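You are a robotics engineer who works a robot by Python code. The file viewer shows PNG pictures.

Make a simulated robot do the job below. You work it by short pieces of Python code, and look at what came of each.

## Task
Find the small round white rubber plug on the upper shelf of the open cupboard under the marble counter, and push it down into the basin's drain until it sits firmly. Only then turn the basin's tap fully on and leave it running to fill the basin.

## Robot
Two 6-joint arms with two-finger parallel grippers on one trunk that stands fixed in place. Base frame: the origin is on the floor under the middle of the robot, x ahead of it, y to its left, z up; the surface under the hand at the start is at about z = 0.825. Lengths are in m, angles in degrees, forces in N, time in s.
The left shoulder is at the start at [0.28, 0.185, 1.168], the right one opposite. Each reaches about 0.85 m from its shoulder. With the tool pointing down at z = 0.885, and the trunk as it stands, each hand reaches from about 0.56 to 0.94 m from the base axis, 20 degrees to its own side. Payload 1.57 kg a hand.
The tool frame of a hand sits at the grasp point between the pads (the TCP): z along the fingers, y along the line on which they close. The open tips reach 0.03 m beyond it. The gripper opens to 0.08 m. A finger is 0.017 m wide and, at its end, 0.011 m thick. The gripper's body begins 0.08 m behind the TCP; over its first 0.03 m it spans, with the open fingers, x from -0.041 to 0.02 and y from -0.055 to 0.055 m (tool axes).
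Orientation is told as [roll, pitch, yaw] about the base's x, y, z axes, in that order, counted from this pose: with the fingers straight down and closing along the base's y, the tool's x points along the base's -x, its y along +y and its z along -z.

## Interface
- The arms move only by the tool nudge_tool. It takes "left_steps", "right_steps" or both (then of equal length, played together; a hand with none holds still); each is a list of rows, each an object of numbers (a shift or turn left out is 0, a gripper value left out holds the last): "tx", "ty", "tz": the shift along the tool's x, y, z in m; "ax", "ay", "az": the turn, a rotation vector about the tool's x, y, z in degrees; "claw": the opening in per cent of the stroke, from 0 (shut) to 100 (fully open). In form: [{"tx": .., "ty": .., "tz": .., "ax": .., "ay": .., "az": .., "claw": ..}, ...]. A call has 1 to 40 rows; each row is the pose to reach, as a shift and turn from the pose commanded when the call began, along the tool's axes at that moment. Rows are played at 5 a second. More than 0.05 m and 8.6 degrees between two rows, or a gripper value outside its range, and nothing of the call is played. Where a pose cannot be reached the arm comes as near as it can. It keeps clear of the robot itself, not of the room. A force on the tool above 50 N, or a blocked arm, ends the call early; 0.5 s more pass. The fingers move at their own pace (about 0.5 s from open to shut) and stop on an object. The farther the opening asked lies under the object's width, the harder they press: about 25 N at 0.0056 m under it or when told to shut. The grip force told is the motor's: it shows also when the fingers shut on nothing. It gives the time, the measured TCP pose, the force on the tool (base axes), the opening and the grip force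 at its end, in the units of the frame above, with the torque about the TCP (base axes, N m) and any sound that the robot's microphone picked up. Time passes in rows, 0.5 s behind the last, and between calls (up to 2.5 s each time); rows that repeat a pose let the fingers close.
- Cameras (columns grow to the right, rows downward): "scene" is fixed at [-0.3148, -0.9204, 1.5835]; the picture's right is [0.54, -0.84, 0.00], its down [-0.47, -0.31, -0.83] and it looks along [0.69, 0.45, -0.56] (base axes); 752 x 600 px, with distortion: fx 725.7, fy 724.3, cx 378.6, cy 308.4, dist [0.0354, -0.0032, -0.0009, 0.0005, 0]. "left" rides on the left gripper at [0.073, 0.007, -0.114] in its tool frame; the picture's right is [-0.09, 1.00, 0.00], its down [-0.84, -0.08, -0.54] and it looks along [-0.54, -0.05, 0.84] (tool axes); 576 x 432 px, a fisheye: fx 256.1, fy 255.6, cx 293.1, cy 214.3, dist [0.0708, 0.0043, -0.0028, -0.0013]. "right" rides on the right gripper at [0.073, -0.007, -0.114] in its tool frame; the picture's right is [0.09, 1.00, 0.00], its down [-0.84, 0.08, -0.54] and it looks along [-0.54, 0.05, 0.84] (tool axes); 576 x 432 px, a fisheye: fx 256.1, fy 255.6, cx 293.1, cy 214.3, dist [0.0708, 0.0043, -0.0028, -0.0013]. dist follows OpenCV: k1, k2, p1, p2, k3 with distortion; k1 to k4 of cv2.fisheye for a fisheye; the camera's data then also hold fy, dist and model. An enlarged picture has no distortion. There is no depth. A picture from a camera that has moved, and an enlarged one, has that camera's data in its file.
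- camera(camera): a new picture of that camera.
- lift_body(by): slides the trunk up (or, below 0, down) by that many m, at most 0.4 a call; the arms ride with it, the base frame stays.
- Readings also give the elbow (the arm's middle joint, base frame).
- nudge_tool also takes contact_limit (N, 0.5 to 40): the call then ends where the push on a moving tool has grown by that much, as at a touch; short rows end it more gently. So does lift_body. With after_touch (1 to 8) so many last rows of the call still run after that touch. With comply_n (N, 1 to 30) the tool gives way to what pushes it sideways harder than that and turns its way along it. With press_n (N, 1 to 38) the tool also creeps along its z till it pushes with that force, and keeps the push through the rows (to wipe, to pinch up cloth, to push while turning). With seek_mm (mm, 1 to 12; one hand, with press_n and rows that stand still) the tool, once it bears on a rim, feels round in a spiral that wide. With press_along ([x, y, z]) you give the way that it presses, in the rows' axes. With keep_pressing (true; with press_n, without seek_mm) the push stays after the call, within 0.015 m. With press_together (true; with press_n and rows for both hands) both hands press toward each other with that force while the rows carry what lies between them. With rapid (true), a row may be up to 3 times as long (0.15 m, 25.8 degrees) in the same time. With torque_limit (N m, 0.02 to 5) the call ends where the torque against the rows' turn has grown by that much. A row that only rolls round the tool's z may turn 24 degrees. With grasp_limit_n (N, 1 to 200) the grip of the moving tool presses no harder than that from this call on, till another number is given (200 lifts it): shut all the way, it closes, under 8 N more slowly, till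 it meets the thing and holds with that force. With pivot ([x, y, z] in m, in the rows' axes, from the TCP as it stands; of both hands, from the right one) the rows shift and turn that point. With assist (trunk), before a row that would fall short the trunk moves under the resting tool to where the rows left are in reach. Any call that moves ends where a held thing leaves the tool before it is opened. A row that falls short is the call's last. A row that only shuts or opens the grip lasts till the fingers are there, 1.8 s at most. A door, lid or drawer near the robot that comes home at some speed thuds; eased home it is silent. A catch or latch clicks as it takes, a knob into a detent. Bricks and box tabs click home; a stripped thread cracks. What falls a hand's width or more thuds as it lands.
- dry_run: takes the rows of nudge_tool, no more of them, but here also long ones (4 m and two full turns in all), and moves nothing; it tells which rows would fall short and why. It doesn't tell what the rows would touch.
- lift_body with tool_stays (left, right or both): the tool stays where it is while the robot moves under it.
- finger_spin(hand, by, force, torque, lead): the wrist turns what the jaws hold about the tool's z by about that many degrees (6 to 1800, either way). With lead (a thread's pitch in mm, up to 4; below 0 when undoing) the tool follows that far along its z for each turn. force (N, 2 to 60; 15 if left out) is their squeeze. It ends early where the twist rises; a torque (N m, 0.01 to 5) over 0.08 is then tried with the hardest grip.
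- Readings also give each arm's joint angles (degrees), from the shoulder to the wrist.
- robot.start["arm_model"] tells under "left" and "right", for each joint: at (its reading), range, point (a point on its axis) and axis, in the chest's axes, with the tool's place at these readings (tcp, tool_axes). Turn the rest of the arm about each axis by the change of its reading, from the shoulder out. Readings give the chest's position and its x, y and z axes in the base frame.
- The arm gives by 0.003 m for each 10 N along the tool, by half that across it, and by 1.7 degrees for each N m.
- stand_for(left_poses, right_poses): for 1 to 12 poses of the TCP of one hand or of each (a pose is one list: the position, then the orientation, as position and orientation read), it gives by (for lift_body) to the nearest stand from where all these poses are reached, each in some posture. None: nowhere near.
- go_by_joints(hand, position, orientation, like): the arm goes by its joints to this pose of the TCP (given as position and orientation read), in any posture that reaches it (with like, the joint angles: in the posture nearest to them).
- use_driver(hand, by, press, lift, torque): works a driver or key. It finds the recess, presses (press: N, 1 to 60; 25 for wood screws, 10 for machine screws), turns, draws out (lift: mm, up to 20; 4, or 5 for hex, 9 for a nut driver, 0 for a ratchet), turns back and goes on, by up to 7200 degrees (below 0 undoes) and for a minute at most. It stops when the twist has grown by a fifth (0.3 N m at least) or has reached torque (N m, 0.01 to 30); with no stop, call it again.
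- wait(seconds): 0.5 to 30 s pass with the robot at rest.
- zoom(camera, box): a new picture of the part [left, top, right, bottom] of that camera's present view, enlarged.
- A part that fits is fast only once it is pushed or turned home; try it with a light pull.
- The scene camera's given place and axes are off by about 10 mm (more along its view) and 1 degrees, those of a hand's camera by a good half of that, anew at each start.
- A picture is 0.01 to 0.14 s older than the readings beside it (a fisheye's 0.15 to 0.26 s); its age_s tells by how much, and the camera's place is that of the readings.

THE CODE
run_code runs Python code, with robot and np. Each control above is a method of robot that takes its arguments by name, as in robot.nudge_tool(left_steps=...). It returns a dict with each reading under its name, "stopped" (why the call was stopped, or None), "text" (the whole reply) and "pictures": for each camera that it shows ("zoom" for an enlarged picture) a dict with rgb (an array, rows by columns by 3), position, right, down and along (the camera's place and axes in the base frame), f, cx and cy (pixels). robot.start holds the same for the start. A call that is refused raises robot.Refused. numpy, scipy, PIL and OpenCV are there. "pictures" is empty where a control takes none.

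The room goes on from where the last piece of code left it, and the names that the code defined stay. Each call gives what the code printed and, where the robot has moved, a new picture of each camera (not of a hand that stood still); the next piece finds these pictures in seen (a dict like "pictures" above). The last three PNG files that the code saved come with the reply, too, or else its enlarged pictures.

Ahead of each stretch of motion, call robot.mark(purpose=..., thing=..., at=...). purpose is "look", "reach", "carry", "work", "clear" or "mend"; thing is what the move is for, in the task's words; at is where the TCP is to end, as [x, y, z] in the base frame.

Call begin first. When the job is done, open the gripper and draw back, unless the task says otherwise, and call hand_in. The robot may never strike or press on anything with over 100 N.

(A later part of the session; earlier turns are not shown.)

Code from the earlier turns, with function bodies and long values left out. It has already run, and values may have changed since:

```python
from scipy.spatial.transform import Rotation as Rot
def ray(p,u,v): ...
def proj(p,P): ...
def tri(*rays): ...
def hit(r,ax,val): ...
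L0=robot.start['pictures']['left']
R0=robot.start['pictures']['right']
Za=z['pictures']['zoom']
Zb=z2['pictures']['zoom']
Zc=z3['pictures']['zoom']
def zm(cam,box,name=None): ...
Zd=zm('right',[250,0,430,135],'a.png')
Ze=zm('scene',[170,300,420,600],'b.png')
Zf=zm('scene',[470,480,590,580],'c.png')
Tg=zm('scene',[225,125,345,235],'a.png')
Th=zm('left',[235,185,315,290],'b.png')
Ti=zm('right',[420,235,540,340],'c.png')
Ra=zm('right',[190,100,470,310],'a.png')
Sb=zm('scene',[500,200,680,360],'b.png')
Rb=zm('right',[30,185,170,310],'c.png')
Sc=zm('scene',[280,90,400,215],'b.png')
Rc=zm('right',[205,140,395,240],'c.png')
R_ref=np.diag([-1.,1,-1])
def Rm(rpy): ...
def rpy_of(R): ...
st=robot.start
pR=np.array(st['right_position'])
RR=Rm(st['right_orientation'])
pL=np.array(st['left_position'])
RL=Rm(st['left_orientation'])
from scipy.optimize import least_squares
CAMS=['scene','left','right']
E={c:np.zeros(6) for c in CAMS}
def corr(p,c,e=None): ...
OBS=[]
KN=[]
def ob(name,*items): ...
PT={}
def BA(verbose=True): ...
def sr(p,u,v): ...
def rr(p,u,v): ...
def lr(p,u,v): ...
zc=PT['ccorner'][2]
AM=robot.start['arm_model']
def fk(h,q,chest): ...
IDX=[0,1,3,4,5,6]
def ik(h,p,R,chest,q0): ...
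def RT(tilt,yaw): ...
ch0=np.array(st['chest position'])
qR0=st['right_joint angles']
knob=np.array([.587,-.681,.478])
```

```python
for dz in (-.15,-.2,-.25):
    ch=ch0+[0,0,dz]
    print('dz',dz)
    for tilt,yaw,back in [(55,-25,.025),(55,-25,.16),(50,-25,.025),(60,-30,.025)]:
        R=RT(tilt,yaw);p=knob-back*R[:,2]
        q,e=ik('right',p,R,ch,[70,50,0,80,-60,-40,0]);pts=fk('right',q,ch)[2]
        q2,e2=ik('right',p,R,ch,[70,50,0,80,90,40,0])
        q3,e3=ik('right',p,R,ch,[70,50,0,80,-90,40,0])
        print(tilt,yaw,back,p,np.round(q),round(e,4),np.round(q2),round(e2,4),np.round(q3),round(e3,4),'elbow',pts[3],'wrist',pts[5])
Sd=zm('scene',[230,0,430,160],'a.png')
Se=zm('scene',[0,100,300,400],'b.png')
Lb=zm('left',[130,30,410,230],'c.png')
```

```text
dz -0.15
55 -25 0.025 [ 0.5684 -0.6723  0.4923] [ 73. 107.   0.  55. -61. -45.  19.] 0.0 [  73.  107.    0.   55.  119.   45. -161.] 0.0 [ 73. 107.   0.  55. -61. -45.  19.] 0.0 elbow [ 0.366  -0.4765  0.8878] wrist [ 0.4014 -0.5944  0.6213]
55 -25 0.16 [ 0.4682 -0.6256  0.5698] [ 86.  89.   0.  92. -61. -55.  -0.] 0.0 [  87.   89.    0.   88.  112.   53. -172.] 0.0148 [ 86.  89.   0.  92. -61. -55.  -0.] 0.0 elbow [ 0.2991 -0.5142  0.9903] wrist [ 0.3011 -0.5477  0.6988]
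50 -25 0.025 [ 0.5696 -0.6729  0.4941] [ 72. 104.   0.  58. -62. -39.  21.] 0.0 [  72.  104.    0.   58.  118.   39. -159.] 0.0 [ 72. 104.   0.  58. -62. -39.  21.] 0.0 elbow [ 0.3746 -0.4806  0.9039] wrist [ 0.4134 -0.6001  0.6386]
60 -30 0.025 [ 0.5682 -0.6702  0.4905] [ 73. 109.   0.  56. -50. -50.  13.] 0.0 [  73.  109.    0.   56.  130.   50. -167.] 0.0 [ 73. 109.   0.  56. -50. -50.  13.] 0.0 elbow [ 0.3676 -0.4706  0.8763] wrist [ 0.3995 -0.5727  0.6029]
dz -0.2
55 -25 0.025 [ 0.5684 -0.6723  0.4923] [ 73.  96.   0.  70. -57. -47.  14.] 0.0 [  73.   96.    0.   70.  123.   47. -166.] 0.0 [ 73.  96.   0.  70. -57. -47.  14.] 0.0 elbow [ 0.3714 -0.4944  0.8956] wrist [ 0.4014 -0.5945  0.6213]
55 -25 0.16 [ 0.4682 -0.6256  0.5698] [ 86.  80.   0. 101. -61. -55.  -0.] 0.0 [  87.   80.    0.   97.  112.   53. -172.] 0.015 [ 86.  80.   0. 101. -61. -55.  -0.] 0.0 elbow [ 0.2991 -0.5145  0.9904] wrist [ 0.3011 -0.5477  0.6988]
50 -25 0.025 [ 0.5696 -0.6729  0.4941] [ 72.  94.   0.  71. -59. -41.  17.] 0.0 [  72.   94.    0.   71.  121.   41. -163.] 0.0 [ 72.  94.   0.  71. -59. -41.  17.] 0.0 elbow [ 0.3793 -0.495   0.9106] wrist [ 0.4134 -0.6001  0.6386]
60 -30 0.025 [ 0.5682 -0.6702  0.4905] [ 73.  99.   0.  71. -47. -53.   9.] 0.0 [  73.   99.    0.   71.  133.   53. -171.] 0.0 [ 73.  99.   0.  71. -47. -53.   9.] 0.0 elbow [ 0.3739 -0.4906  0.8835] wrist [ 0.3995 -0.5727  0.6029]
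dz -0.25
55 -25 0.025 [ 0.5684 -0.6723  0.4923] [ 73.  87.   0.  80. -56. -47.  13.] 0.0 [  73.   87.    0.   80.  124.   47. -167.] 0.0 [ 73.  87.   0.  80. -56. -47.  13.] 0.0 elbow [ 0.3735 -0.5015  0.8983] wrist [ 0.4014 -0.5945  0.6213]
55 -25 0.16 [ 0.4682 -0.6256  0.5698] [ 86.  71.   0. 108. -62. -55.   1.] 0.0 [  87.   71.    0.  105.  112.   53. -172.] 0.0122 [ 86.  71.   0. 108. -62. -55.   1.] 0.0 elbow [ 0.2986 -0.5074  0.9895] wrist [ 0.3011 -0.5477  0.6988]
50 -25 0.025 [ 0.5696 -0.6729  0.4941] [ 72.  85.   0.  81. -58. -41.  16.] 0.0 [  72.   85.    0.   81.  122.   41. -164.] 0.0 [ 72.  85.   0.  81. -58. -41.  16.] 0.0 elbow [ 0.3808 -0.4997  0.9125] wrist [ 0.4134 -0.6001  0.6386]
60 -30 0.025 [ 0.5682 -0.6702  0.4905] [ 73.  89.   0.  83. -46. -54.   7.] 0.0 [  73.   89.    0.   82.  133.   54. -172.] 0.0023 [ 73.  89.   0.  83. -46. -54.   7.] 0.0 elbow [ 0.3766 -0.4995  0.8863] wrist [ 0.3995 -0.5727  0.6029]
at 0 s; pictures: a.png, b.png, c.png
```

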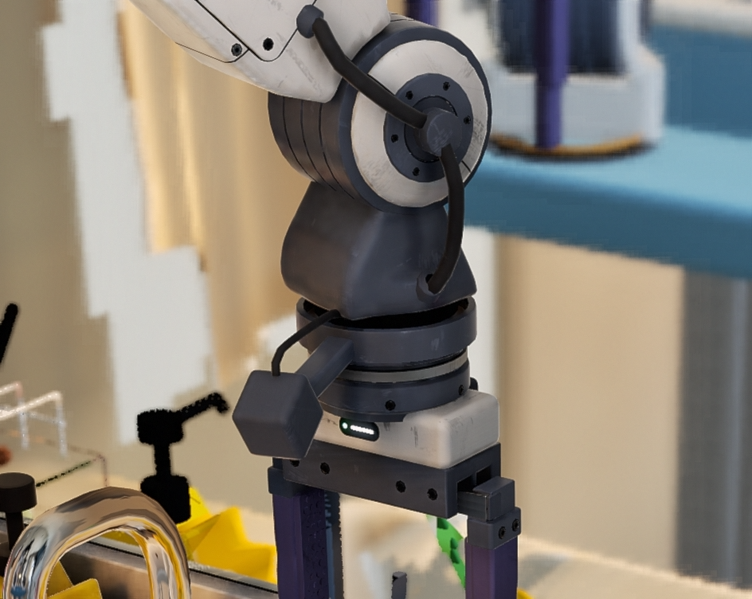

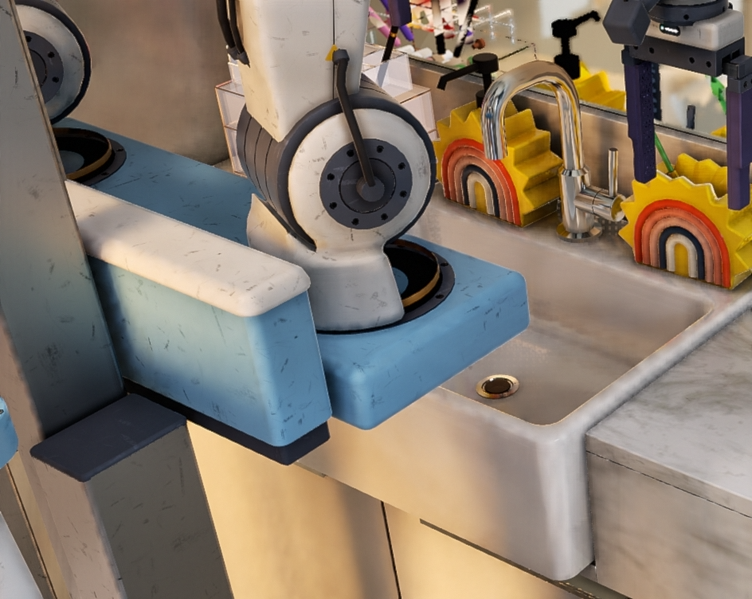

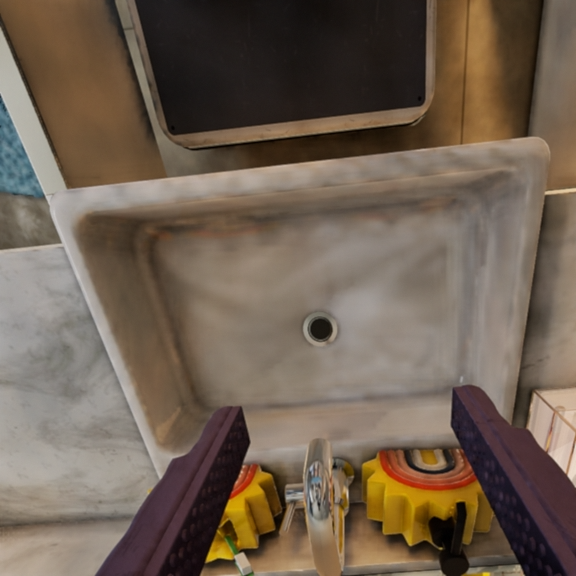

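```python
for uv in [(152,235),(300,217),(460,205),(462,300),(460,385),(200,400),(300,403),(175,320)]:
    print('floor',uv,hit(lr(Lb,*uv),2,0.73))
for uv in [(75,222),(300,188),(520,165),(515,300),(160,440),(118,330),(300,445)]:
    print('rim',uv,hit(lr(Lb,*uv),2,0.835))
for uv in [(52,198),(300,167),(545,140)]:
    print('outer',uv,hit(lr(Lb,*uv),2,0.83))
print('cam housing',RR.T@(hit(sr(Sd,278,415),1,pR[1]-.007)-pR), 88/Sd['f']*1.03)
print('platform',hit(sr(Se,527,285),2,1.06),hit(sr(Se,365,368),2,1.06))
from scipy.spatial.transform import Slerp
from scipy.interpolate import PchipInterpolator,CubicSpline
CMD={'right':[pR.copy(),RR.copy()],'left':[pL.copy(),RL.copy()]}
def rows_for(h,poses,claws=None):
    p0,R0_=CMD[h];rows=[]
    for i,(p,R) in enumerate(poses):
        t=R0_.T@(np.array(p)-p0);a=Rot.from_matrix(R0_.T@R).as_rotvec(degrees=True)
        r=dict(zip(['tx','ty','tz','ax','ay','az'],[float(x) for x in np.r_[t,a]]))
        if claws is not None and claws[i] is not None: r['claw']=float(claws[i])
        rows.append(r)
    return rows
def spline(way,step=0.035,astep=6.5,nmin=3):
    # way: rows of x,y,z,roll,pitch,yaw ; smooth path with eased ends
    W=np.array(way,float)
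    d=np.maximum(np.linalg.norm(np.diff(W[:,:3],axis=0),axis=1)/step,np.linalg.norm(np.diff(W[:,3:],axis=0),axis=1)/astep)
    s=np.r_[0,np.cumsum(np.maximum(d,1e-6))];f=PchipInterpolator(s,W)
    ss=np.linspace(0,s[-1],600);X=f(ss);Rs=Rot.from_euler('xyz',X[:,3:],degrees=True)
    dd=np.maximum(np.linalg.norm(np.diff(X[:,:3],axis=0),axis=1)/step,np.degrees((Rs[:-1].inv()*Rs[1:]).magnitude())/astep)
    c=np.r_[0,np.cumsum(dd)];n=max(nmin,int(np.ceil(c[-1]))+2)
    w=np.minimum(1,np.minimum(np.arange(n)+1,n-np.arange(n))/3.);u=np.cumsum(w)/w.sum()*c[-1]
    Y=f(np.interp(u,c,ss))
    return [(y[:3],Rm(y[3:])) for y in Y]
def here(h): return np.r_[CMD[h][0],rpy_of(CMD[h][1])]
Rg=RT(55,-28);pre=knob-0.15*Rg[:,2]+[0,0,-0.02]
way=[np.r_[pR+[0,0,-.17],0,0,0],[.43,-.45,.92,0,0,-15],[.365,-.55,.80,0,-12,-26],[.385,-.585,.62,0,-38,-28],np.r_[pre,0,-55,-28]]
ps=spline(way);q=qR0;ch=ch0+[0,0,-.17]
for p,R in ps:
    q,e=ik('right',p,R,ch,q);pts=fk('right',q,ch)[2]
    print(p,np.round(q),round(e,3),'tip',p+.03*R[:,2],'wr',pts[5],'el',pts[3])
```

```text
floor (152, 235) [ 0.4876 -0.1499  0.73  ]
floor (300, 217) [0.4864 0.027  0.73  ]
floor (460, 205) [0.4924 0.211  0.73  ]
floor (462, 300) [0.5957 0.2194 0.73  ]
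floor (460, 385) [0.711  0.2233 0.73  ]
floor (200, 400) [ 0.6973 -0.1538  0.73  ]
floor (300, 403) [ 0.7162 -0.0092  0.73  ]
floor (175, 320) [ 0.5843 -0.1539  0.73  ]
rim (75, 222) [ 0.469  -0.1752  0.835 ]
rim (300, 188) [0.4632 0.0401 0.835 ]
rim (520, 165) [0.4652 0.2373 0.835 ]
rim (515, 300) [0.5793 0.2475 0.835 ]
rim (160, 440) [ 0.7041 -0.1754  0.835 ]
rim (118, 330) [ 0.5689 -0.1743  0.835 ]
rim (300, 445) [ 0.7284 -0.0016  0.835 ]
outer (52, 198) [ 0.4485 -0.1906  0.83  ]
outer (300, 167) [0.4476 0.0421 0.83  ]
outer (545, 140) [0.4493 0.2585 0.83  ]
cam housing [ 0.0802 -0.007  -0.1324] 0.033123812308142084
platform [ 0.3552 -0.2745  1.06  ] [ 0.211  -0.2609  1.06  ]
[ 0.5281 -0.301   0.9277] [ 25.   0.   0. 133.   0.  47. -24.] 0.0 tip [ 0.5281 -0.301   0.8977] wr [ 0.5281 -0.301   1.1527] el [ 0.3132 -0.2013  1.326 ]
[ 0.5156 -0.3199  0.9275] [ 30.   0.   0. 133.   0.  47. -27.] 0.0 tip [ 0.5156 -0.3199  0.8975] wr [ 0.5155 -0.3199  1.1525] el [ 0.3099 -0.2031  1.3263]
[ 0.4969 -0.3483  0.9269] [ 37.   0.   0. 133.   0.  47. -32.] 0.0 tip [ 0.4969 -0.3483  0.8969] wr [ 0.4968 -0.3483  1.1519] el [ 0.3077 -0.207   1.3262]
[ 0.4781 -0.3767  0.9257] [ 44.   1.   0. 133.   0.  46. -36.] 0.0 tip [ 0.4781 -0.3767  0.8957] wr [ 0.478  -0.3767  1.1507] el [ 0.3081 -0.2135  1.3257]
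[ 0.4594 -0.4051  0.924 ] [ 51.   2.   0. 131.   0.  46. -40.] 0.0 tip [ 0.4594 -0.4051  0.894 ] wr [ 0.4593 -0.4051  1.149 ] el [ 0.31   -0.2234  1.3245]
[ 0.4408 -0.4335  0.9217] [ 57.   5.   0. 129.   0.  46. -44.] 0.0 tip [ 0.4408 -0.4335  0.8917] wr [ 0.4407 -0.4335  1.1467] el [ 0.3122 -0.2367  1.3225]
[ 0.4222 -0.4615  0.9169] [ 63.   7.   0. 127.   0.  46. -47.] 0.0 tip [ 0.4223 -0.4616  0.8869] wr [ 0.4214 -0.4613  1.1419] el [ 0.314  -0.2535  1.3192]
[ 0.4047 -0.4857  0.9008] [ 68.  11.   0. 126.   2.  42. -50.] 0.0 tip [ 0.4055 -0.486   0.8708] wr [ 0.3987 -0.4837  1.1257] el [ 0.3147 -0.2747  1.3139]
[ 0.3895 -0.5063  0.8784] [ 73.  15.   0. 126.   5.  37. -55.] 0.0 tip [ 0.3913 -0.5071  0.8485] wr [ 0.3757 -0.501   1.1029] el [ 0.3136 -0.2986  1.3063]
[ 0.3769 -0.5244  0.8525] [ 77.  19.   0. 126.  10.  31. -62.] 0.0 tip [ 0.38   -0.5257  0.8227] wr [ 0.354  -0.5145  1.0761] el [ 0.3106 -0.3247  1.2957]
[ 0.3678 -0.5401  0.8237] [ 81.  25.   0. 126.  18.  25. -72.] 0.0 tip [ 0.3723 -0.5422  0.7941] wr [ 0.3346 -0.5245  1.0457] el [ 0.3062 -0.3523  1.2817]
[ 0.3651 -0.5525  0.7923] [ 83.  30.   0. 126.  33.  20. -88.] 0.0 tip [ 0.3711 -0.5555  0.763 ] wr [ 0.3199 -0.5304  1.0116] el [ 0.302  -0.3806  1.2634]
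[ 0.3663 -0.5605  0.7592] [  85.   36.    0.  126.   60.   17. -116.] 0.0 tip [ 0.3741 -0.5645  0.7305] wr [ 0.3074 -0.5308  0.9743] el [ 0.2972 -0.4085  1.2409]
[ 0.3687 -0.5661  0.7257] [  87.   43.    0.  125.   89.   19. -147.] 0.0 tip [ 0.3785 -0.5712  0.6978] wr [ 0.2953 -0.5284  0.935 ] el [ 0.2908 -0.4355  1.2134]
[ 0.3722 -0.571   0.6922] [  89.   50.    0.  124.  107.   24. -168.] 0.0 tip [ 0.384  -0.5771  0.6653] wr [ 0.2838 -0.5248  0.8939] el [ 0.2828 -0.4609  1.1803]
[ 0.3769 -0.5761  0.6588] [  91.   58.    0.  120.  109.   30. -172.] 0.007 tip [ 0.3907 -0.5834  0.6332] wr [ 0.272  -0.5306  0.8532] el [ 0.2729 -0.4823  1.1428]
[ 0.3834 -0.5831  0.6262] [  93.   66.    0.  113.  108.   35. -172.] 0.015 tip [ 0.3993 -0.5916  0.6022] wr [ 0.2609 -0.5395  0.8104] el [ 0.2629 -0.4989  1.1011]
[ 0.3976 -0.5933  0.5973] [  93.   73.    0.  106.  107.   41. -172.] 0.02 tip [ 0.4154 -0.6028  0.5752] wr [ 0.2586 -0.5474  0.7679] el [ 0.2607 -0.5097  1.0589]
[ 0.4217 -0.6033  0.5756] [  91.   79.    0.  100.  109.   46. -172.] 0.021 tip [ 0.4411 -0.6136  0.5552] wr [ 0.2708 -0.5531  0.7328] el [ 0.2716 -0.5148  1.0238]
[ 0.4494 -0.6132  0.5584] [  88.   85.    0.   94.  113.   50. -172.] 0.021 tip [ 0.47   -0.6242  0.5396] wr [ 0.2892 -0.5569  0.7025] el [ 0.288  -0.5158  0.9931]
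[ 0.4687 -0.6199  0.5486] [  86.   88.    0.   90.  115.   52. -172.] 0.02 tip [ 0.49   -0.6312  0.5308] wr [ 0.3034 -0.5587  0.6837] el [ 0.3004 -0.5144  0.9738]
[ 0.4785 -0.6233  0.544 ] [  85.   90.    0.   88.  116.   53. -172.] 0.019 tip [ 0.5002 -0.6349  0.5268] wr [ 0.3108 -0.5594  0.6746] el [ 0.3068 -0.513   0.9644]
at 0 s; pictures: none, as the robot has not moved
```

```python
def jpath(h,Q,ch,step=0.04,astep=7.0,start=None,end=None,jstep=9):
    Q=np.array(Q,float)
    s=np.r_[0,np.cumsum(np.linalg.norm(np.diff(Q,axis=0),axis=1))];f=PchipInterpolator(s,Q)
    ss=np.linspace(0,s[-1],300);qs=f(ss);F=[fk(h,q,ch) for q in qs]
    P=np.array([a[0] for a in F]);Rs=Rot.from_matrix([a[1] for a in F])
    dd=np.maximum(np.linalg.norm(np.diff(P,axis=0),axis=1)/step,np.degrees((Rs[:-1].inv()*Rs[1:]).magnitude())/astep)
    dd=np.maximum(dd,np.abs(np.diff(qs,axis=0)).max(1)/jstep)
    c=np.r_[0,np.cumsum(dd)];n=int(np.ceil(c[-1]))+2
    w=np.minimum(1,np.minimum(np.arange(n)+1,n-np.arange(n))/3.);u=np.cumsum(w)/w.sum()
    qq=f(np.interp(u*c[-1],c,ss))
    return [fk(h,q,ch)[:2] for q in qq],qq
ch=ch0+[0,0,-.15]
Rg=RT(55,-28);pre=np.array([.468,-.618,.545])
qpre,e=ik('right',pre,Rg,ch,[86,89,0,92,-61,-55,0]);print(qpre,e)
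qs0,e=ik('right',pR+[0,0,-.15],RR,ch,qR0)
Q=[qs0,[66,14,0,126,0,34,-32],[84,45,0,116,0,8,-40],[86,58,0,110,-4,-12,-40],qpre]
ps,qq=jpath('right',Q,ch)
for (p,R),q in zip(ps,qq):
    pts=fk('right',q,ch)[2]
    print(np.round(q),'tip',p+.03*R[:,2],np.round(rpy_of(R)),'wr',pts[5])
sv=CMD['right'];CMD['right']=[pR+[0,0,-.15],RR]
rows=rows_for('right',ps);CMD['right']=sv
print(len(rows));print(robot.dry_run(right_steps=rows)['text'])
```

```text
[ 85.6395  92.6931   0.      90.2428 -55.9669 -56.6002  -2.972 ] 1.4210221226954736e-08
[ 25.   1.   0. 132.   0.  47. -23.] tip [ 0.5314 -0.3044  0.9176] [-0. -0. -2.] wr [ 0.5301 -0.3039  1.1726]
[ 31.   1.   0. 132.   0.  46. -24.] tip [ 0.5243 -0.3299  0.9168] [-0. -1. -7.] wr [ 0.5207 -0.3279  1.1717]
[ 38.   3.   0. 131.   0.  45. -25.] tip [ 0.5106 -0.3672  0.9136] [ -1.  -2. -13.] wr [ 0.5043 -0.3623  1.1684]
[ 45.   5.   0. 130.   0.  43. -27.] tip [ 0.4938 -0.403   0.9082] [ -1.  -2. -18.] wr [ 0.4854 -0.3946  1.163 ]
[ 52.   7.   0. 129.   0.  41. -28.] tip [ 0.4743 -0.437   0.9007] [ -2.  -3. -24.] wr [ 0.4646 -0.4246  1.1553]
[ 59.  10.   0. 128.   0.  38. -30.] tip [ 0.4528 -0.4694  0.891 ] [ -2.  -4. -29.] wr [ 0.4423 -0.4523  1.1452]
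[ 64.  13.   0. 126.   0.  35. -31.] tip [ 0.4304 -0.5002  0.8786] [ -3.  -5. -33.] wr [ 0.4195 -0.4777  1.1323]
[ 69.  17.   0. 125.   0.  32. -33.] tip [ 0.4086 -0.5289  0.8613] [ -4.  -6. -36.] wr [ 0.398  -0.5012  1.1146]
[ 73.  22.   0. 123.   0.  28. -35.] tip [ 0.3878 -0.5522  0.8366] [ -4.  -6. -38.] wr [ 0.3788 -0.522   1.0896]
[ 77.  28.   0. 122.   0.  23. -37.] tip [ 0.3684 -0.5712  0.8075] [ -4.  -6. -40.] wr [ 0.3609 -0.5393  1.0604]
[ 80.  33.   0. 120.   0.  19. -38.] tip [ 0.3505 -0.5871  0.7757] [ -5.  -6. -41.] wr [ 0.3443 -0.5528  1.0283]
[ 82.  39.   0. 118.   0.  14. -40.] tip [ 0.3349 -0.6017  0.7421] [ -6.  -7. -42.] wr [ 0.3296 -0.5627  0.9941]
[ 84.  45.   0. 116.  -0.   7. -40.] tip [ 0.3237 -0.6193  0.7081] [ -7.  -9. -44.] wr [ 0.3185 -0.5696  0.9581]
[ 85.  51.   0. 113.  -1.  -1. -40.] tip [ 0.317  -0.6468  0.6796] [-11. -12. -43.] wr [ 0.3109 -0.5744  0.9241]
[ 86.  57.   0. 111.  -3. -10. -40.] tip [ 0.3161 -0.6749  0.6568] [-16. -17. -40.] wr [ 0.3065 -0.5769  0.892 ]
[ 86.  63.   0. 107.  -7. -19. -39.] tip [ 0.3248 -0.6969  0.63  ] [-20. -21. -36.] wr [ 0.3062 -0.5767  0.8541]
[ 86.  69.   0. 104. -13. -28. -36.] tip [ 0.3418 -0.7117  0.6041] [-23. -26. -31.] wr [ 0.306  -0.5728  0.8149]
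[ 86.  75.   0. 101. -20. -36. -32.] tip [ 0.3663 -0.7162  0.582 ] [-25. -32. -27.] wr [ 0.3057 -0.5661  0.7791]
[ 86.  80.   0.  98. -27. -42. -26.] tip [ 0.394  -0.7105  0.5649] [-24. -38. -24.] wr [ 0.3054 -0.5584  0.7494]
[ 86.  84.   0.  96. -34. -47. -20.] tip [ 0.4215 -0.6973  0.5518] [-21. -43. -23.] wr [ 0.3052 -0.5508  0.7252]
[ 86.  87.   0.  94. -42. -51. -15.] tip [ 0.4471 -0.6785  0.5418] [-16. -48. -23.] wr [ 0.3051 -0.5437  0.7052]
[ 86.  90.   0.  92. -49. -54.  -9.] tip [ 0.47   -0.6555  0.534 ] [ -9. -52. -25.] wr [ 0.3051 -0.5372  0.6884]
[ 86.  92.   0.  91. -54. -56.  -5.] tip [ 0.4835 -0.6385  0.5297] [ -3. -54. -27.] wr [ 0.3052 -0.5333  0.6785]
[ 86.  93.   0.  90. -56. -57.  -3.] tip [ 0.4897 -0.6295  0.5278] [ -0. -55. -28.] wr [ 0.3052 -0.5315  0.674 ]
24
every row is in reach
at 0 s; pictures: scene
```

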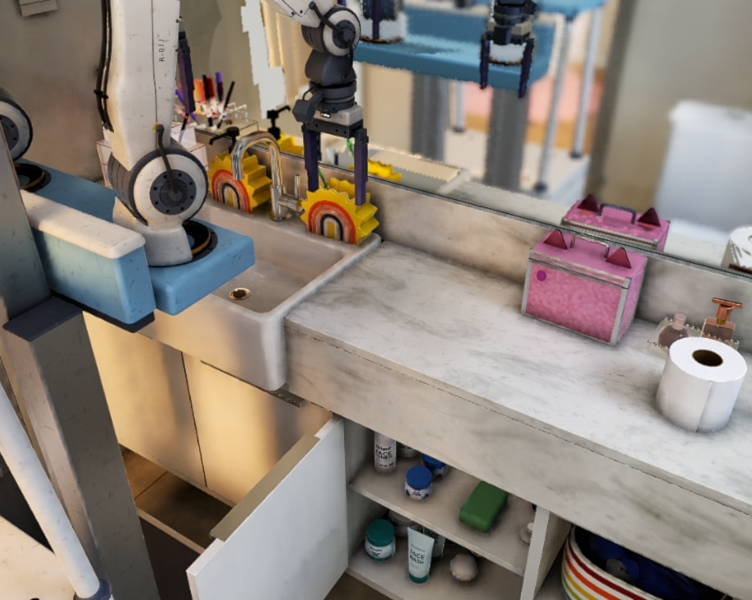

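```python
Q=[qs0,[62,13,0,127,-8,35,-25],[81,46,0,119,-34,4,-12],[86,70,0,106,-48,-27,-5],qpre]
ps,qq=jpath('right',Q,ch)
for (p,R),q in zip(ps,qq):
    pts=fk('right',q,ch)[2]
    print(np.round(q),'tip',p+.03*R[:,2],np.round(rpy_of(R)),'wr',pts[5])
sv=CMD['right'];CMD['right']=[pR+[0,0,-.15],RR]
rows=rows_for('right',ps);CMD['right']=sv
d=robot.dry_run(right_steps=rows);print(len(rows),d)
```

```text
[ 25.   1.   0. 132.  -0.  47. -23.] tip [ 0.5319 -0.3043  0.917 ] [-0. -0. -2.] wr [ 0.531  -0.3033  1.172 ]
[ 30.   2.   0. 132.  -1.  46. -23.] tip [ 0.5253 -0.3295  0.9153] [-1. -1. -6.] wr [ 0.5232 -0.3262  1.1702]
[ 37.   3.   0. 131.  -1.  44. -24.] tip [ 0.5119 -0.3661  0.9114] [ -2.  -1. -12.] wr [ 0.5091 -0.3586  1.1663]
[ 44.   5.   0. 130.  -3.  43. -25.] tip [ 0.4947 -0.4011  0.9062] [ -3.  -1. -17.] wr [ 0.4925 -0.3886  1.1609]
[ 50.   7.   0. 129.  -4.  41. -25.] tip [ 0.4743 -0.4341  0.8994] [ -4.  -2. -22.] wr [ 0.4739 -0.4165  1.1538]
[ 56.   9.   0. 128.  -5.  39. -25.] tip [ 0.4516 -0.4652  0.8907] [ -5.  -2. -26.] wr [ 0.4541 -0.4421  1.1447]
[ 61.  12.   0. 127.  -8.  36. -25.] tip [ 0.4281 -0.4949  0.8792] [ -6.  -2. -30.] wr [ 0.4342 -0.4659  1.1325]
[ 66.  16.   0. 126. -10.  32. -25.] tip [ 0.4055 -0.5226  0.8625] [ -8.  -2. -32.] wr [ 0.4163 -0.4877  1.1148]
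[ 69.  21.   0. 125. -14.  28. -23.] tip [ 0.3835 -0.546   0.8397] [ -9.  -2. -34.] wr [ 0.3996 -0.5066  1.0912]
[ 73.  26.   0. 124. -18.  23. -21.] tip [ 0.3636 -0.5653  0.8121] [-10.  -2. -35.] wr [ 0.3836 -0.5225  1.0627]
[ 76.  32.   0. 123. -23.  18. -18.] tip [ 0.3477 -0.5806  0.7801] [-11.  -2. -36.] wr [ 0.368  -0.5351  1.0302]
[ 78.  38.   0. 121. -28.  12. -15.] tip [ 0.3373 -0.5923  0.7448] [-11.  -3. -36.] wr [ 0.3532 -0.5443  0.9947]
[ 81.  44.   0. 120. -33.   6. -13.] tip [ 0.3345 -0.6018  0.7074] [-10.  -6. -35.] wr [ 0.3397 -0.5504  0.9571]
[ 83.  51.   0. 117. -37.  -2. -10.] tip [ 0.3406 -0.6139  0.6707] [ -9. -10. -34.] wr [ 0.3274 -0.5554  0.9186]
[ 84.  58.   0. 113. -42. -11.  -8.] tip [ 0.3542 -0.6297  0.6378] [ -8. -16. -33.] wr [ 0.3159 -0.56    0.8801]
[ 86.  64.   0. 110. -45. -19.  -6.] tip [ 0.3734 -0.6423  0.611 ] [ -7. -23. -32.] wr [ 0.3081 -0.5624  0.8442]
[ 86.  70.   0. 106. -48. -27.  -5.] tip [ 0.3972 -0.648   0.5876] [ -6. -29. -31.] wr [ 0.3051 -0.5612  0.809 ]
[ 86.  76.   0. 102. -50. -35.  -4.] tip [ 0.423  -0.6476  0.567 ] [ -5. -35. -29.] wr [ 0.3048 -0.5567  0.7738]
[ 86.  82.   0.  98. -53. -42.  -4.] tip [ 0.4473 -0.6443  0.5503] [ -3. -42. -29.] wr [ 0.3047 -0.5504  0.7397]
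[ 86.  87.   0.  94. -54. -49.  -3.] tip [ 0.4696 -0.6382  0.5373] [ -2. -48. -28.] wr [ 0.3047 -0.542   0.7064]
[ 86.  91.   0.  92. -56. -54.  -3.] tip [ 0.4833 -0.6327  0.5306] [ -1. -53. -28.] wr [ 0.305  -0.5352  0.6847]
[ 86.  93.   0.  90. -56. -57.  -3.] tip [ 0.4897 -0.6295  0.5278] [ -0. -55. -28.] wr [ 0.3052 -0.5315  0.674 ]
22 {'stopped': None, 'text': 'every row is in reach', 'every row is in reach': '', 'pictures': {}}
at 0 s; pictures: scene
```

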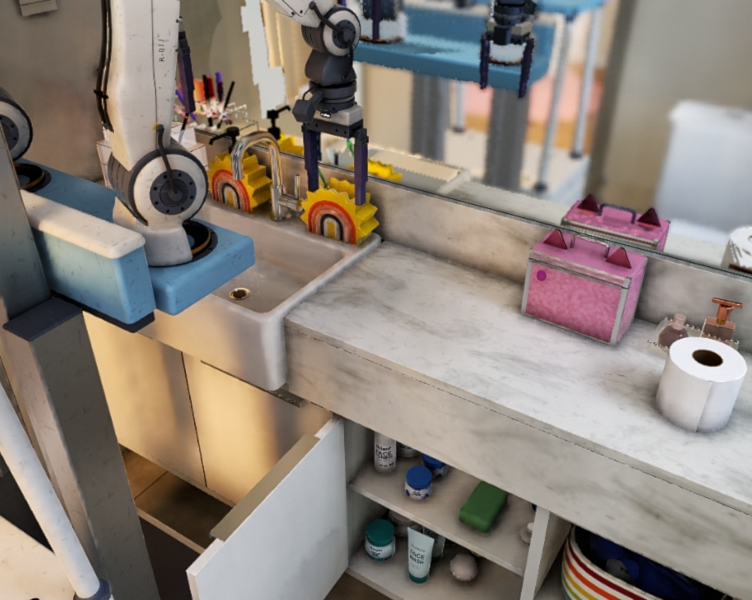

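```python
robot.mark(purpose="reach",thing="small round white rubber plug",at=[float(x) for x in pre])
r=robot.lift_body(by=-0.15);print(r['text'])
L1a=zm('left',[215,90,335,210],'a.png')
L1b=zm('left',[200,230,340,340],'b.png')
```

```text
t: 2.3
left_position: [0.5484, 0.0721, 1.0217]
left_orientation: [0.1, 0.0, 0.0]
left_ft_force: [0.7, 0.0, 0.2]
left_moment: [-0.01, 0.02, 0.03]
left_gripper_width: 0.0803
left_grasp_force: 0.1
left_joint angles: [-22.6, -3.4, 0.0, 120.6, 0.0, 62.8, 22.6]
left_elbow: [0.2959, 0.1783, 1.3464]
right_position: [0.5346, -0.2925, 0.9488]
right_orientation: [0.0, -0.1, 0.0]
right_ft_force: [-0.1, -0.1, -0.2]
right_moment: [0.01, 0.05, 0.02]
right_gripper_width: 0.0798
right_grasp_force: 0.0
right_joint angles: [22.8, 0.5, 0.0, 132.4, 0.0, 47.0, -22.8]
right_elbow: [0.3143, -0.2021, 1.3482]
trunk travel left (down, up): [-0.613, 0.377]
chest position: [0.2815, -0.0, 1.0187]
chest axes: [[1.0, 0.0, 0.0], [0.0, 1.0, 0.0], [0.0, 0.0, 1.0]]
at 2 s; pictures: scene, right, left, a.png, b.png
```

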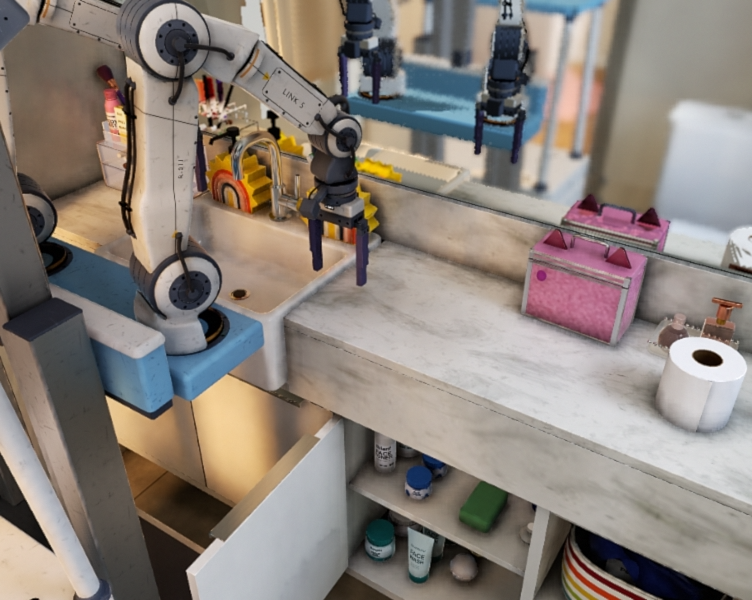

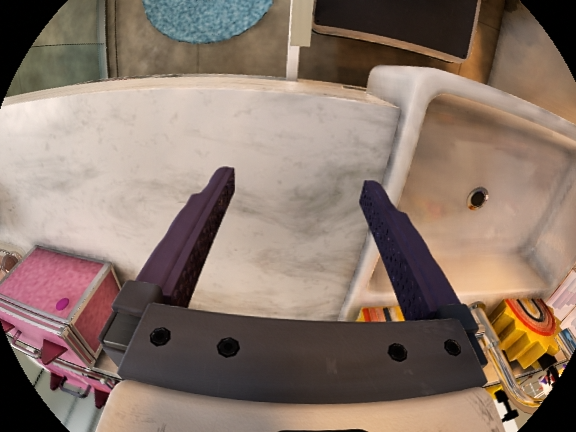

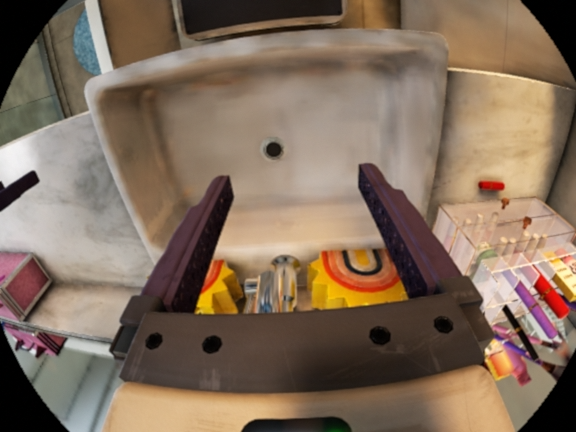

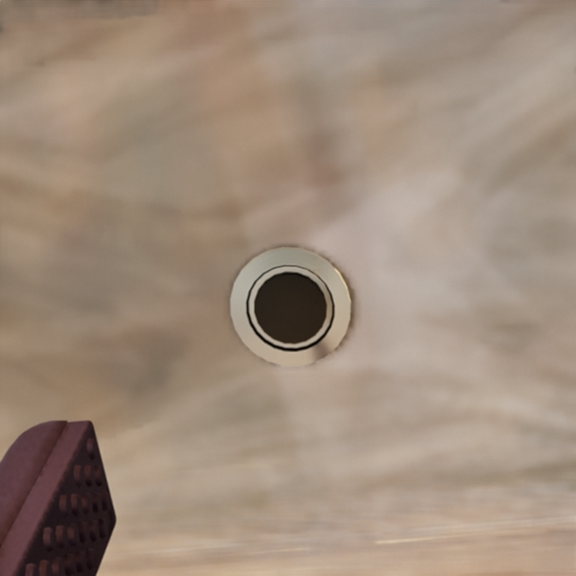

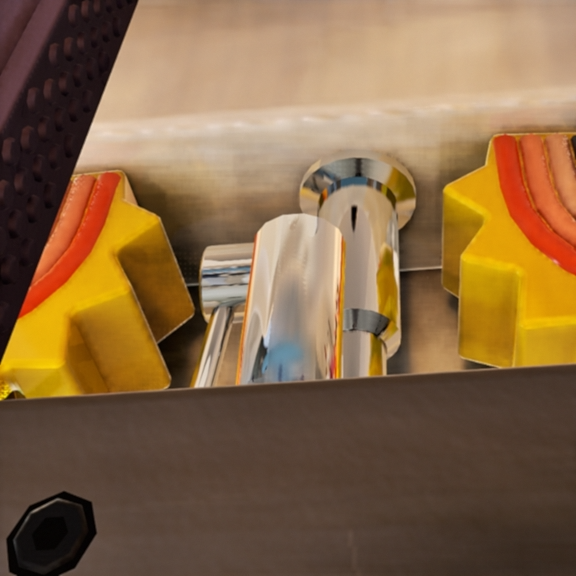

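```python
r1=r
R1a=zm('right',[440,160,520,240],'a.png')
S1a=zm('scene',[215,235,385,335],'b.png')
R1b=zm('right',[0,235,140,400],'c.png')
R1c=zm('right',[260,20,420,140])
```

```text
at 2 s; pictures: a.png, b.png, c.png
```

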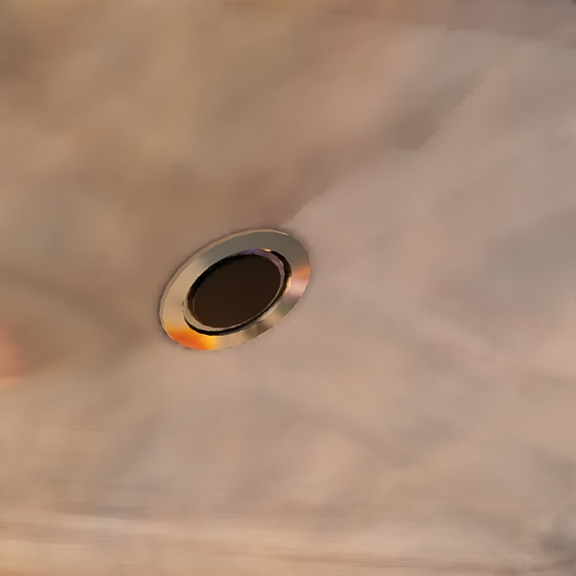

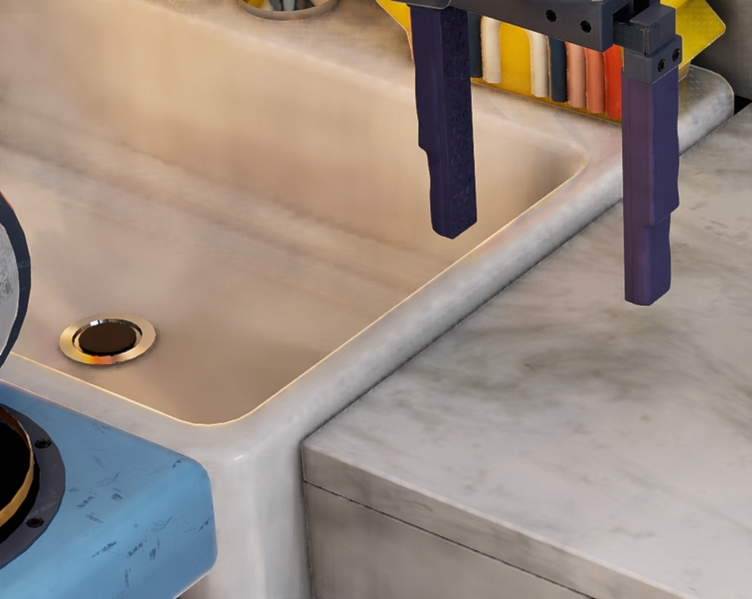

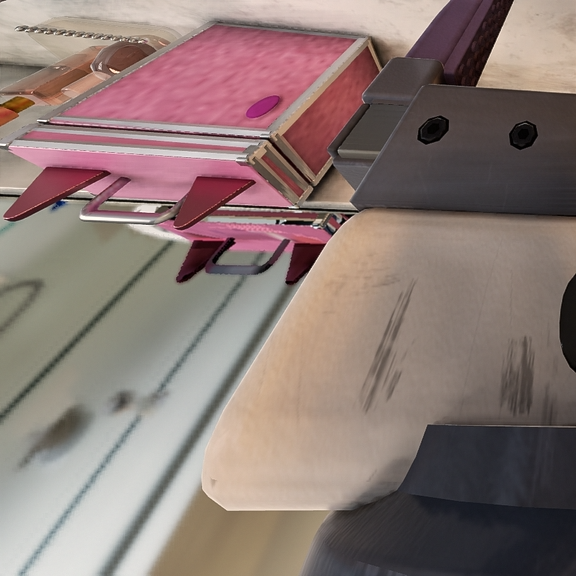

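```python
ob('drain',('left',L1a,291,306),('right',R1a,235,290),('scene',S1a,107.5,338.5))
ob('dot',('right',R1b,263,107));ob('boxbl',('right',R1b,370,37))
def sync(r,h=None):
    global LAST;LAST=r
    for k in ([h] if h else ['left','right']):
        CMD[k]=[np.array(r[k+'_position']),Rm(r[k+'_orientation'])]
sync(r1)
def show(r,h):
    print('t',r['t'],'stopped',r['stopped']);print('\n'.join(l for l in r['text'].split('\n')[1:] if not l.startswith('left' if h=='right' else 'right') and not l.startswith('chest axes')))
def move(h,poses,claws=None,**kw):
    global LAST
    r=robot.nudge_tool(**{h+'_steps':rows_for(h,poses,claws)},**kw);LAST=r
    if r['stopped'] or 'press_n' in kw or 'comply_n' in kw: sync(r,h)
    else: CMD[h]=[np.array(poses[-1][0],float),poses[-1][1]]
    show(r,h);return r
n=len(ps);cl=np.interp(np.arange(n),[0,8,n-3],[100,100,40])
r2=move('right',ps,cl)
```

```text
t 7.1 stopped None
right_position: [0.4664, -0.6163, 0.545]
right_orientation: [-0.1, -54.9, -27.9]
right_ft_force: [0.5, 0.1, 0.9]
right_moment: [0.0, 0.0, -0.01]
right_gripper_width: 0.0321
right_grasp_force: 0.1
right_joint angles: [86.0, 92.8, 0.0, 90.5, -56.0, -56.7, -3.5]
right_elbow: [0.3031, -0.5101, 0.9667]
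right joints allow a turn about the tool's z of: [170.0, -170.0]
trunk travel left (down, up): [-0.613, 0.377]
chest position: [0.2816, -0.0001, 1.0189]
at 7 s; pictures: scene, right
```

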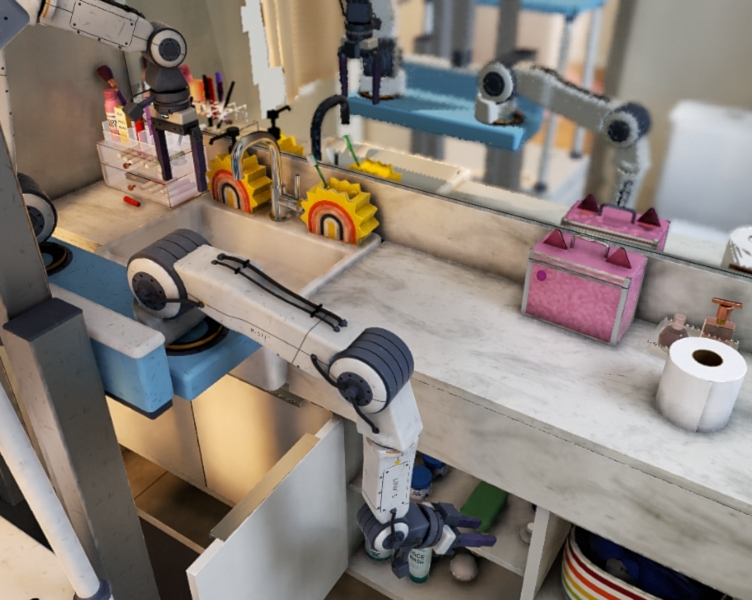

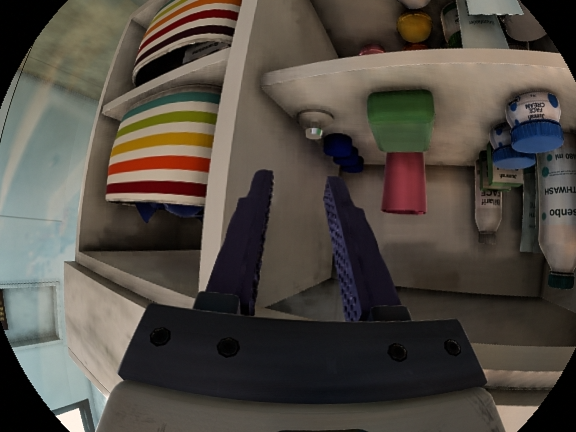

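```python
R2=seen['right']
R2a=zm('right',[275,85,355,165],'a.png')
R2b=zm('right',[200,40,450,240],'b.png')
S2a=zm('scene',[420,470,560,590],'c.png')
print(R2a['f'],R2b['f'],S2a['f'])
```

```text
1615.8 470.9 3637.2
at 7 s; pictures: a.png, b.png, c.png
```

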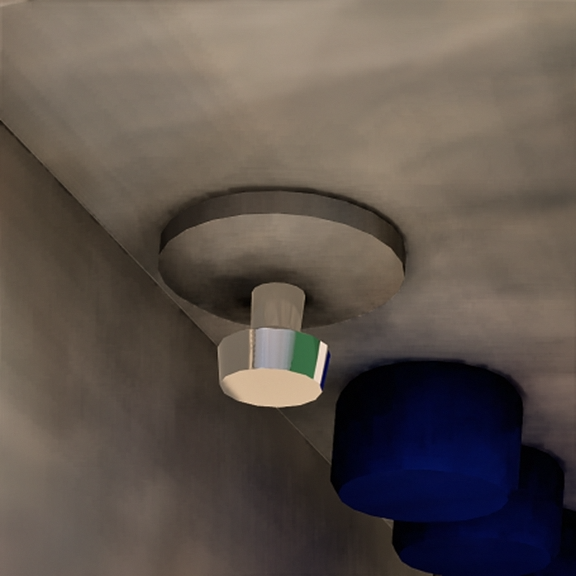

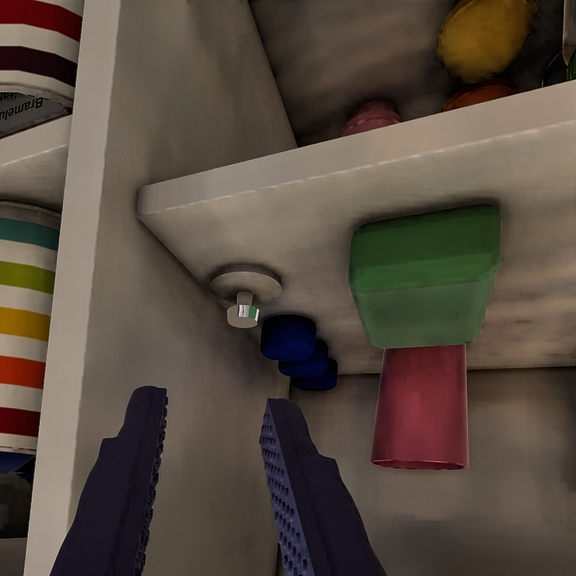

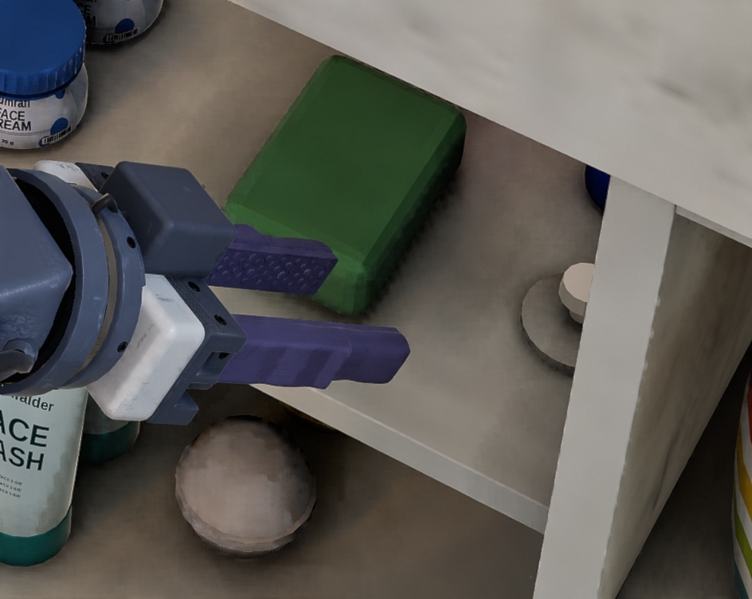

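```python
p2=np.array(r2['right_position']);Rr2=Rm(r2['right_orientation']);w=r2['right_gripper_width']/2
ob('knob',('right',R2a,272,387),('scene',Zf,386,279))
ob('divtop',('scene',Zf,418,151),('right',R2,222,309)); OBS[:]=[o for o in OBS if o[0]!='divtop']
for tp,uv in [([-.0085,-w-.011,.03],(410,351)),([-.0085,-w,.03],(399,329)),([.0085,-w-.011,.03],(390,382)),([-.0085,w,.03],(337,259)),([.0085,w,.03],(316,293))]:
    print(proj(corr(S2a,'scene'),p2+Rr2@tp),uv)
    KN.append(('scene',S2a,uv[0],uv[1],p2+Rr2@tp,5))
for tp,uv in [([.0085,-w,.03],(167,388)),([.0085,w,.03],(269,398)),([-.0085,w,.03],(260,441))]:
    print(proj(corr(R2b,'right'),p2+Rr2@tp),uv)
BA()
K=PT['knob']
def on_axis(r,K):
    o,d=r;t=((K[:2]-o[:2])@d[:2])/(d[:2]@d[:2]);return o+t*d
print('disc top centre',on_axis(rr(R2a,282,271),K),'L',on_axis(rr(R2a,158,264),K),'R',on_axis(rr(R2a,406,272),K))
print('head bottom',on_axis(rr(R2a,217,345),K),on_axis(rr(R2a,335,352),K),'top',on_axis(rr(R2a,221,385),K),on_axis(rr(R2a,323,389),K))
```

```text
[402.977 351.139] (410, 351)
[384.0421 328.2255] (399, 329)
[376.1772 388.239 ] (390, 382)
[330.1205 262.9743] (337, 259)
[304.1827 299.4437] (316, 293)
[164.7735 387.8309] (167, 388)
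[261.6348 397.6212] (269, 398)
[253.4148 442.2626] (260, 441)
scene [-0.0008  0.0178  0.0044] [ 0.2829  0.0523 -0.3313]
left [-0.0019  0.0044  0.0017] [-0.2085  0.1265  0.8388]
right [-0.0035  0.0021  0.002 ] [ 0.205   0.0339 -0.6187]
boxbl [ 0.7335 -0.5511  0.8235] [[0.1, -0.1], [0.6, 0.5], [-0.7, -1.1]]
ccorner [ 0.4891 -0.1981  0.8207] [[-0.7, -0.1], [-0.5, 0.1]]
dot [ 0.7301 -0.579   0.9167] [[0.3, -0.1], [0.8, 0.0], [-0.5, -0.2]]
drain [0.6169 0.0353 0.7223] [[0.6, 0.7], [0.3, 0.1], [-0.7, -0.2], [0.0, -1.7], [0.9, 0.8], [0.3, -0.3]]
ear1 [ 0.7649 -0.5833  0.9919] [[-0.1, 0.1], [-0.0, 0.1]]
ear2 [ 0.76   -0.6937  0.9925] [[-0.1, 0.3], [-0.0, 0.2]]
h1 [ 0.4352 -0.3125  0.6293] [[-0.0, 0.0], [-0.0, 0.0]]
h2 [ 0.4342 -0.2803  0.6256] [[0.5, 0.0], [0.4, -0.2]]
knob [ 0.6154 -0.6708  0.4446] [[-0.8, -0.6], [-0.2, -1.0]]
levertip [ 0.7713 -0.0167  0.9518] [[0.1, -0.1], [0.0, -0.1]]
pump [0.7697 0.1521 1.0169] [[-1.8, -0.8], [-0.3, 0.7], [-0.3, -0.4]]
spout [0.658  0.04   0.9721] [[0.5, 1.4], [-0.1, 1.0], [0.6, -0.2]]
[[0.4, -0.2], [0.4, 0.6], [-0.3, -0.1], [-0.8, 1.0], [0.3, -0.0], [0.7, 0.7], [-0.5, -0.9], [-0.5, -0.0], [-0.5, -0.4], [0.5, -0.2], [-0.5, -0.5], [0.8, -0.2], [0.6, -0.0], [-1.0, -0.2], [-0.8, 1.2], [0.5, 0.8], [-0.5, 1.4]]
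disc top centre [ 0.6156 -0.6702  0.4232] L [ 0.6056 -0.6907  0.4241] R [ 0.6223 -0.6486  0.4228]
head bottom [ 0.6113 -0.68    0.438 ] [ 0.6193 -0.6599  0.4379] top [ 0.6119 -0.6788  0.4454] [ 0.6188 -0.6614  0.4449]
at 7 s; pictures: none, as the robot has not moved
```

```python
zs=0.418
print('shelf corner',hit(rr(R2b,138,218),2,zs),'edge',hit(rr(R2b,575,120),2,zs),'scene',hit(sr(Za,608,493),2,zs),hit(sr(Za,60,217),2,zs))
print('shelf/div line',hit(rr(R2a,0,122),2,zs),hit(rr(R2a,150,272),2,zs),hit(rr(R2a,325,457),2,zs))
print('disc bottom front',hit(rr(R2a,283,188),2,zs),'blue front',hit(rr(R2a,432,361),2,zs))
print('soap',hit(rr(R2b,355,228),2,zs),hit(rr(R2b,497,205),2,zs),hit(sr(Zf,118,320),2,zs))
for y in (-.70,-.705,-.71):
    print('div front',hit(rr(R2b,121,0),1,y),hit(rr(R2b,105,218),1,y),hit(rr(R2b,52,575),1,y),hit(sr(Zf,418,151),1,y),hit(sr(Zf,337,598),1,y))
R2c=zm('right',[60,220,300,420],'a.png')
R2d=zm('right',[440,70,576,200],'b.png')
R2e=zm('right',[440,270,576,420],'c.png')
```

```text
shelf corner [ 0.5367 -0.7005  0.418 ] edge [ 0.5305 -0.5227  0.418 ] scene [ 0.5328 -0.695   0.418 ] [ 0.5316 -0.3037  0.418 ]
shelf/div line [ 0.5632 -0.7006  0.418 ] [ 0.6209 -0.6998  0.418 ] [ 0.733  -0.7008  0.418 ]
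disc bottom front [ 0.5958 -0.6634  0.418 ] blue front [ 0.676 -0.658  0.418]
soap [ 0.5754 -0.5993  0.418 ] [ 0.5742 -0.5397  0.418 ] [ 0.5737 -0.5993  0.418 ]
div front [ 0.5069 -0.7     0.3323] [ 0.5108 -0.7     0.433 ] [ 0.4998 -0.7     0.5937] [ 0.5164 -0.7     0.6175] [ 0.5191 -0.7     0.4141]
div front [ 0.5127 -0.705   0.3244] [ 0.5169 -0.705   0.4287] [ 0.5055 -0.705   0.5951] [ 0.4977 -0.705   0.6388] [ 0.5003 -0.705   0.4399]
div front [ 0.5186 -0.71    0.3164] [ 0.5229 -0.71    0.4243] [ 0.5111 -0.71    0.5966] [ 0.4789 -0.71    0.66  ] [ 0.4815 -0.71    0.4657]
at 7 s; pictures: a.png, b.png, c.png
```

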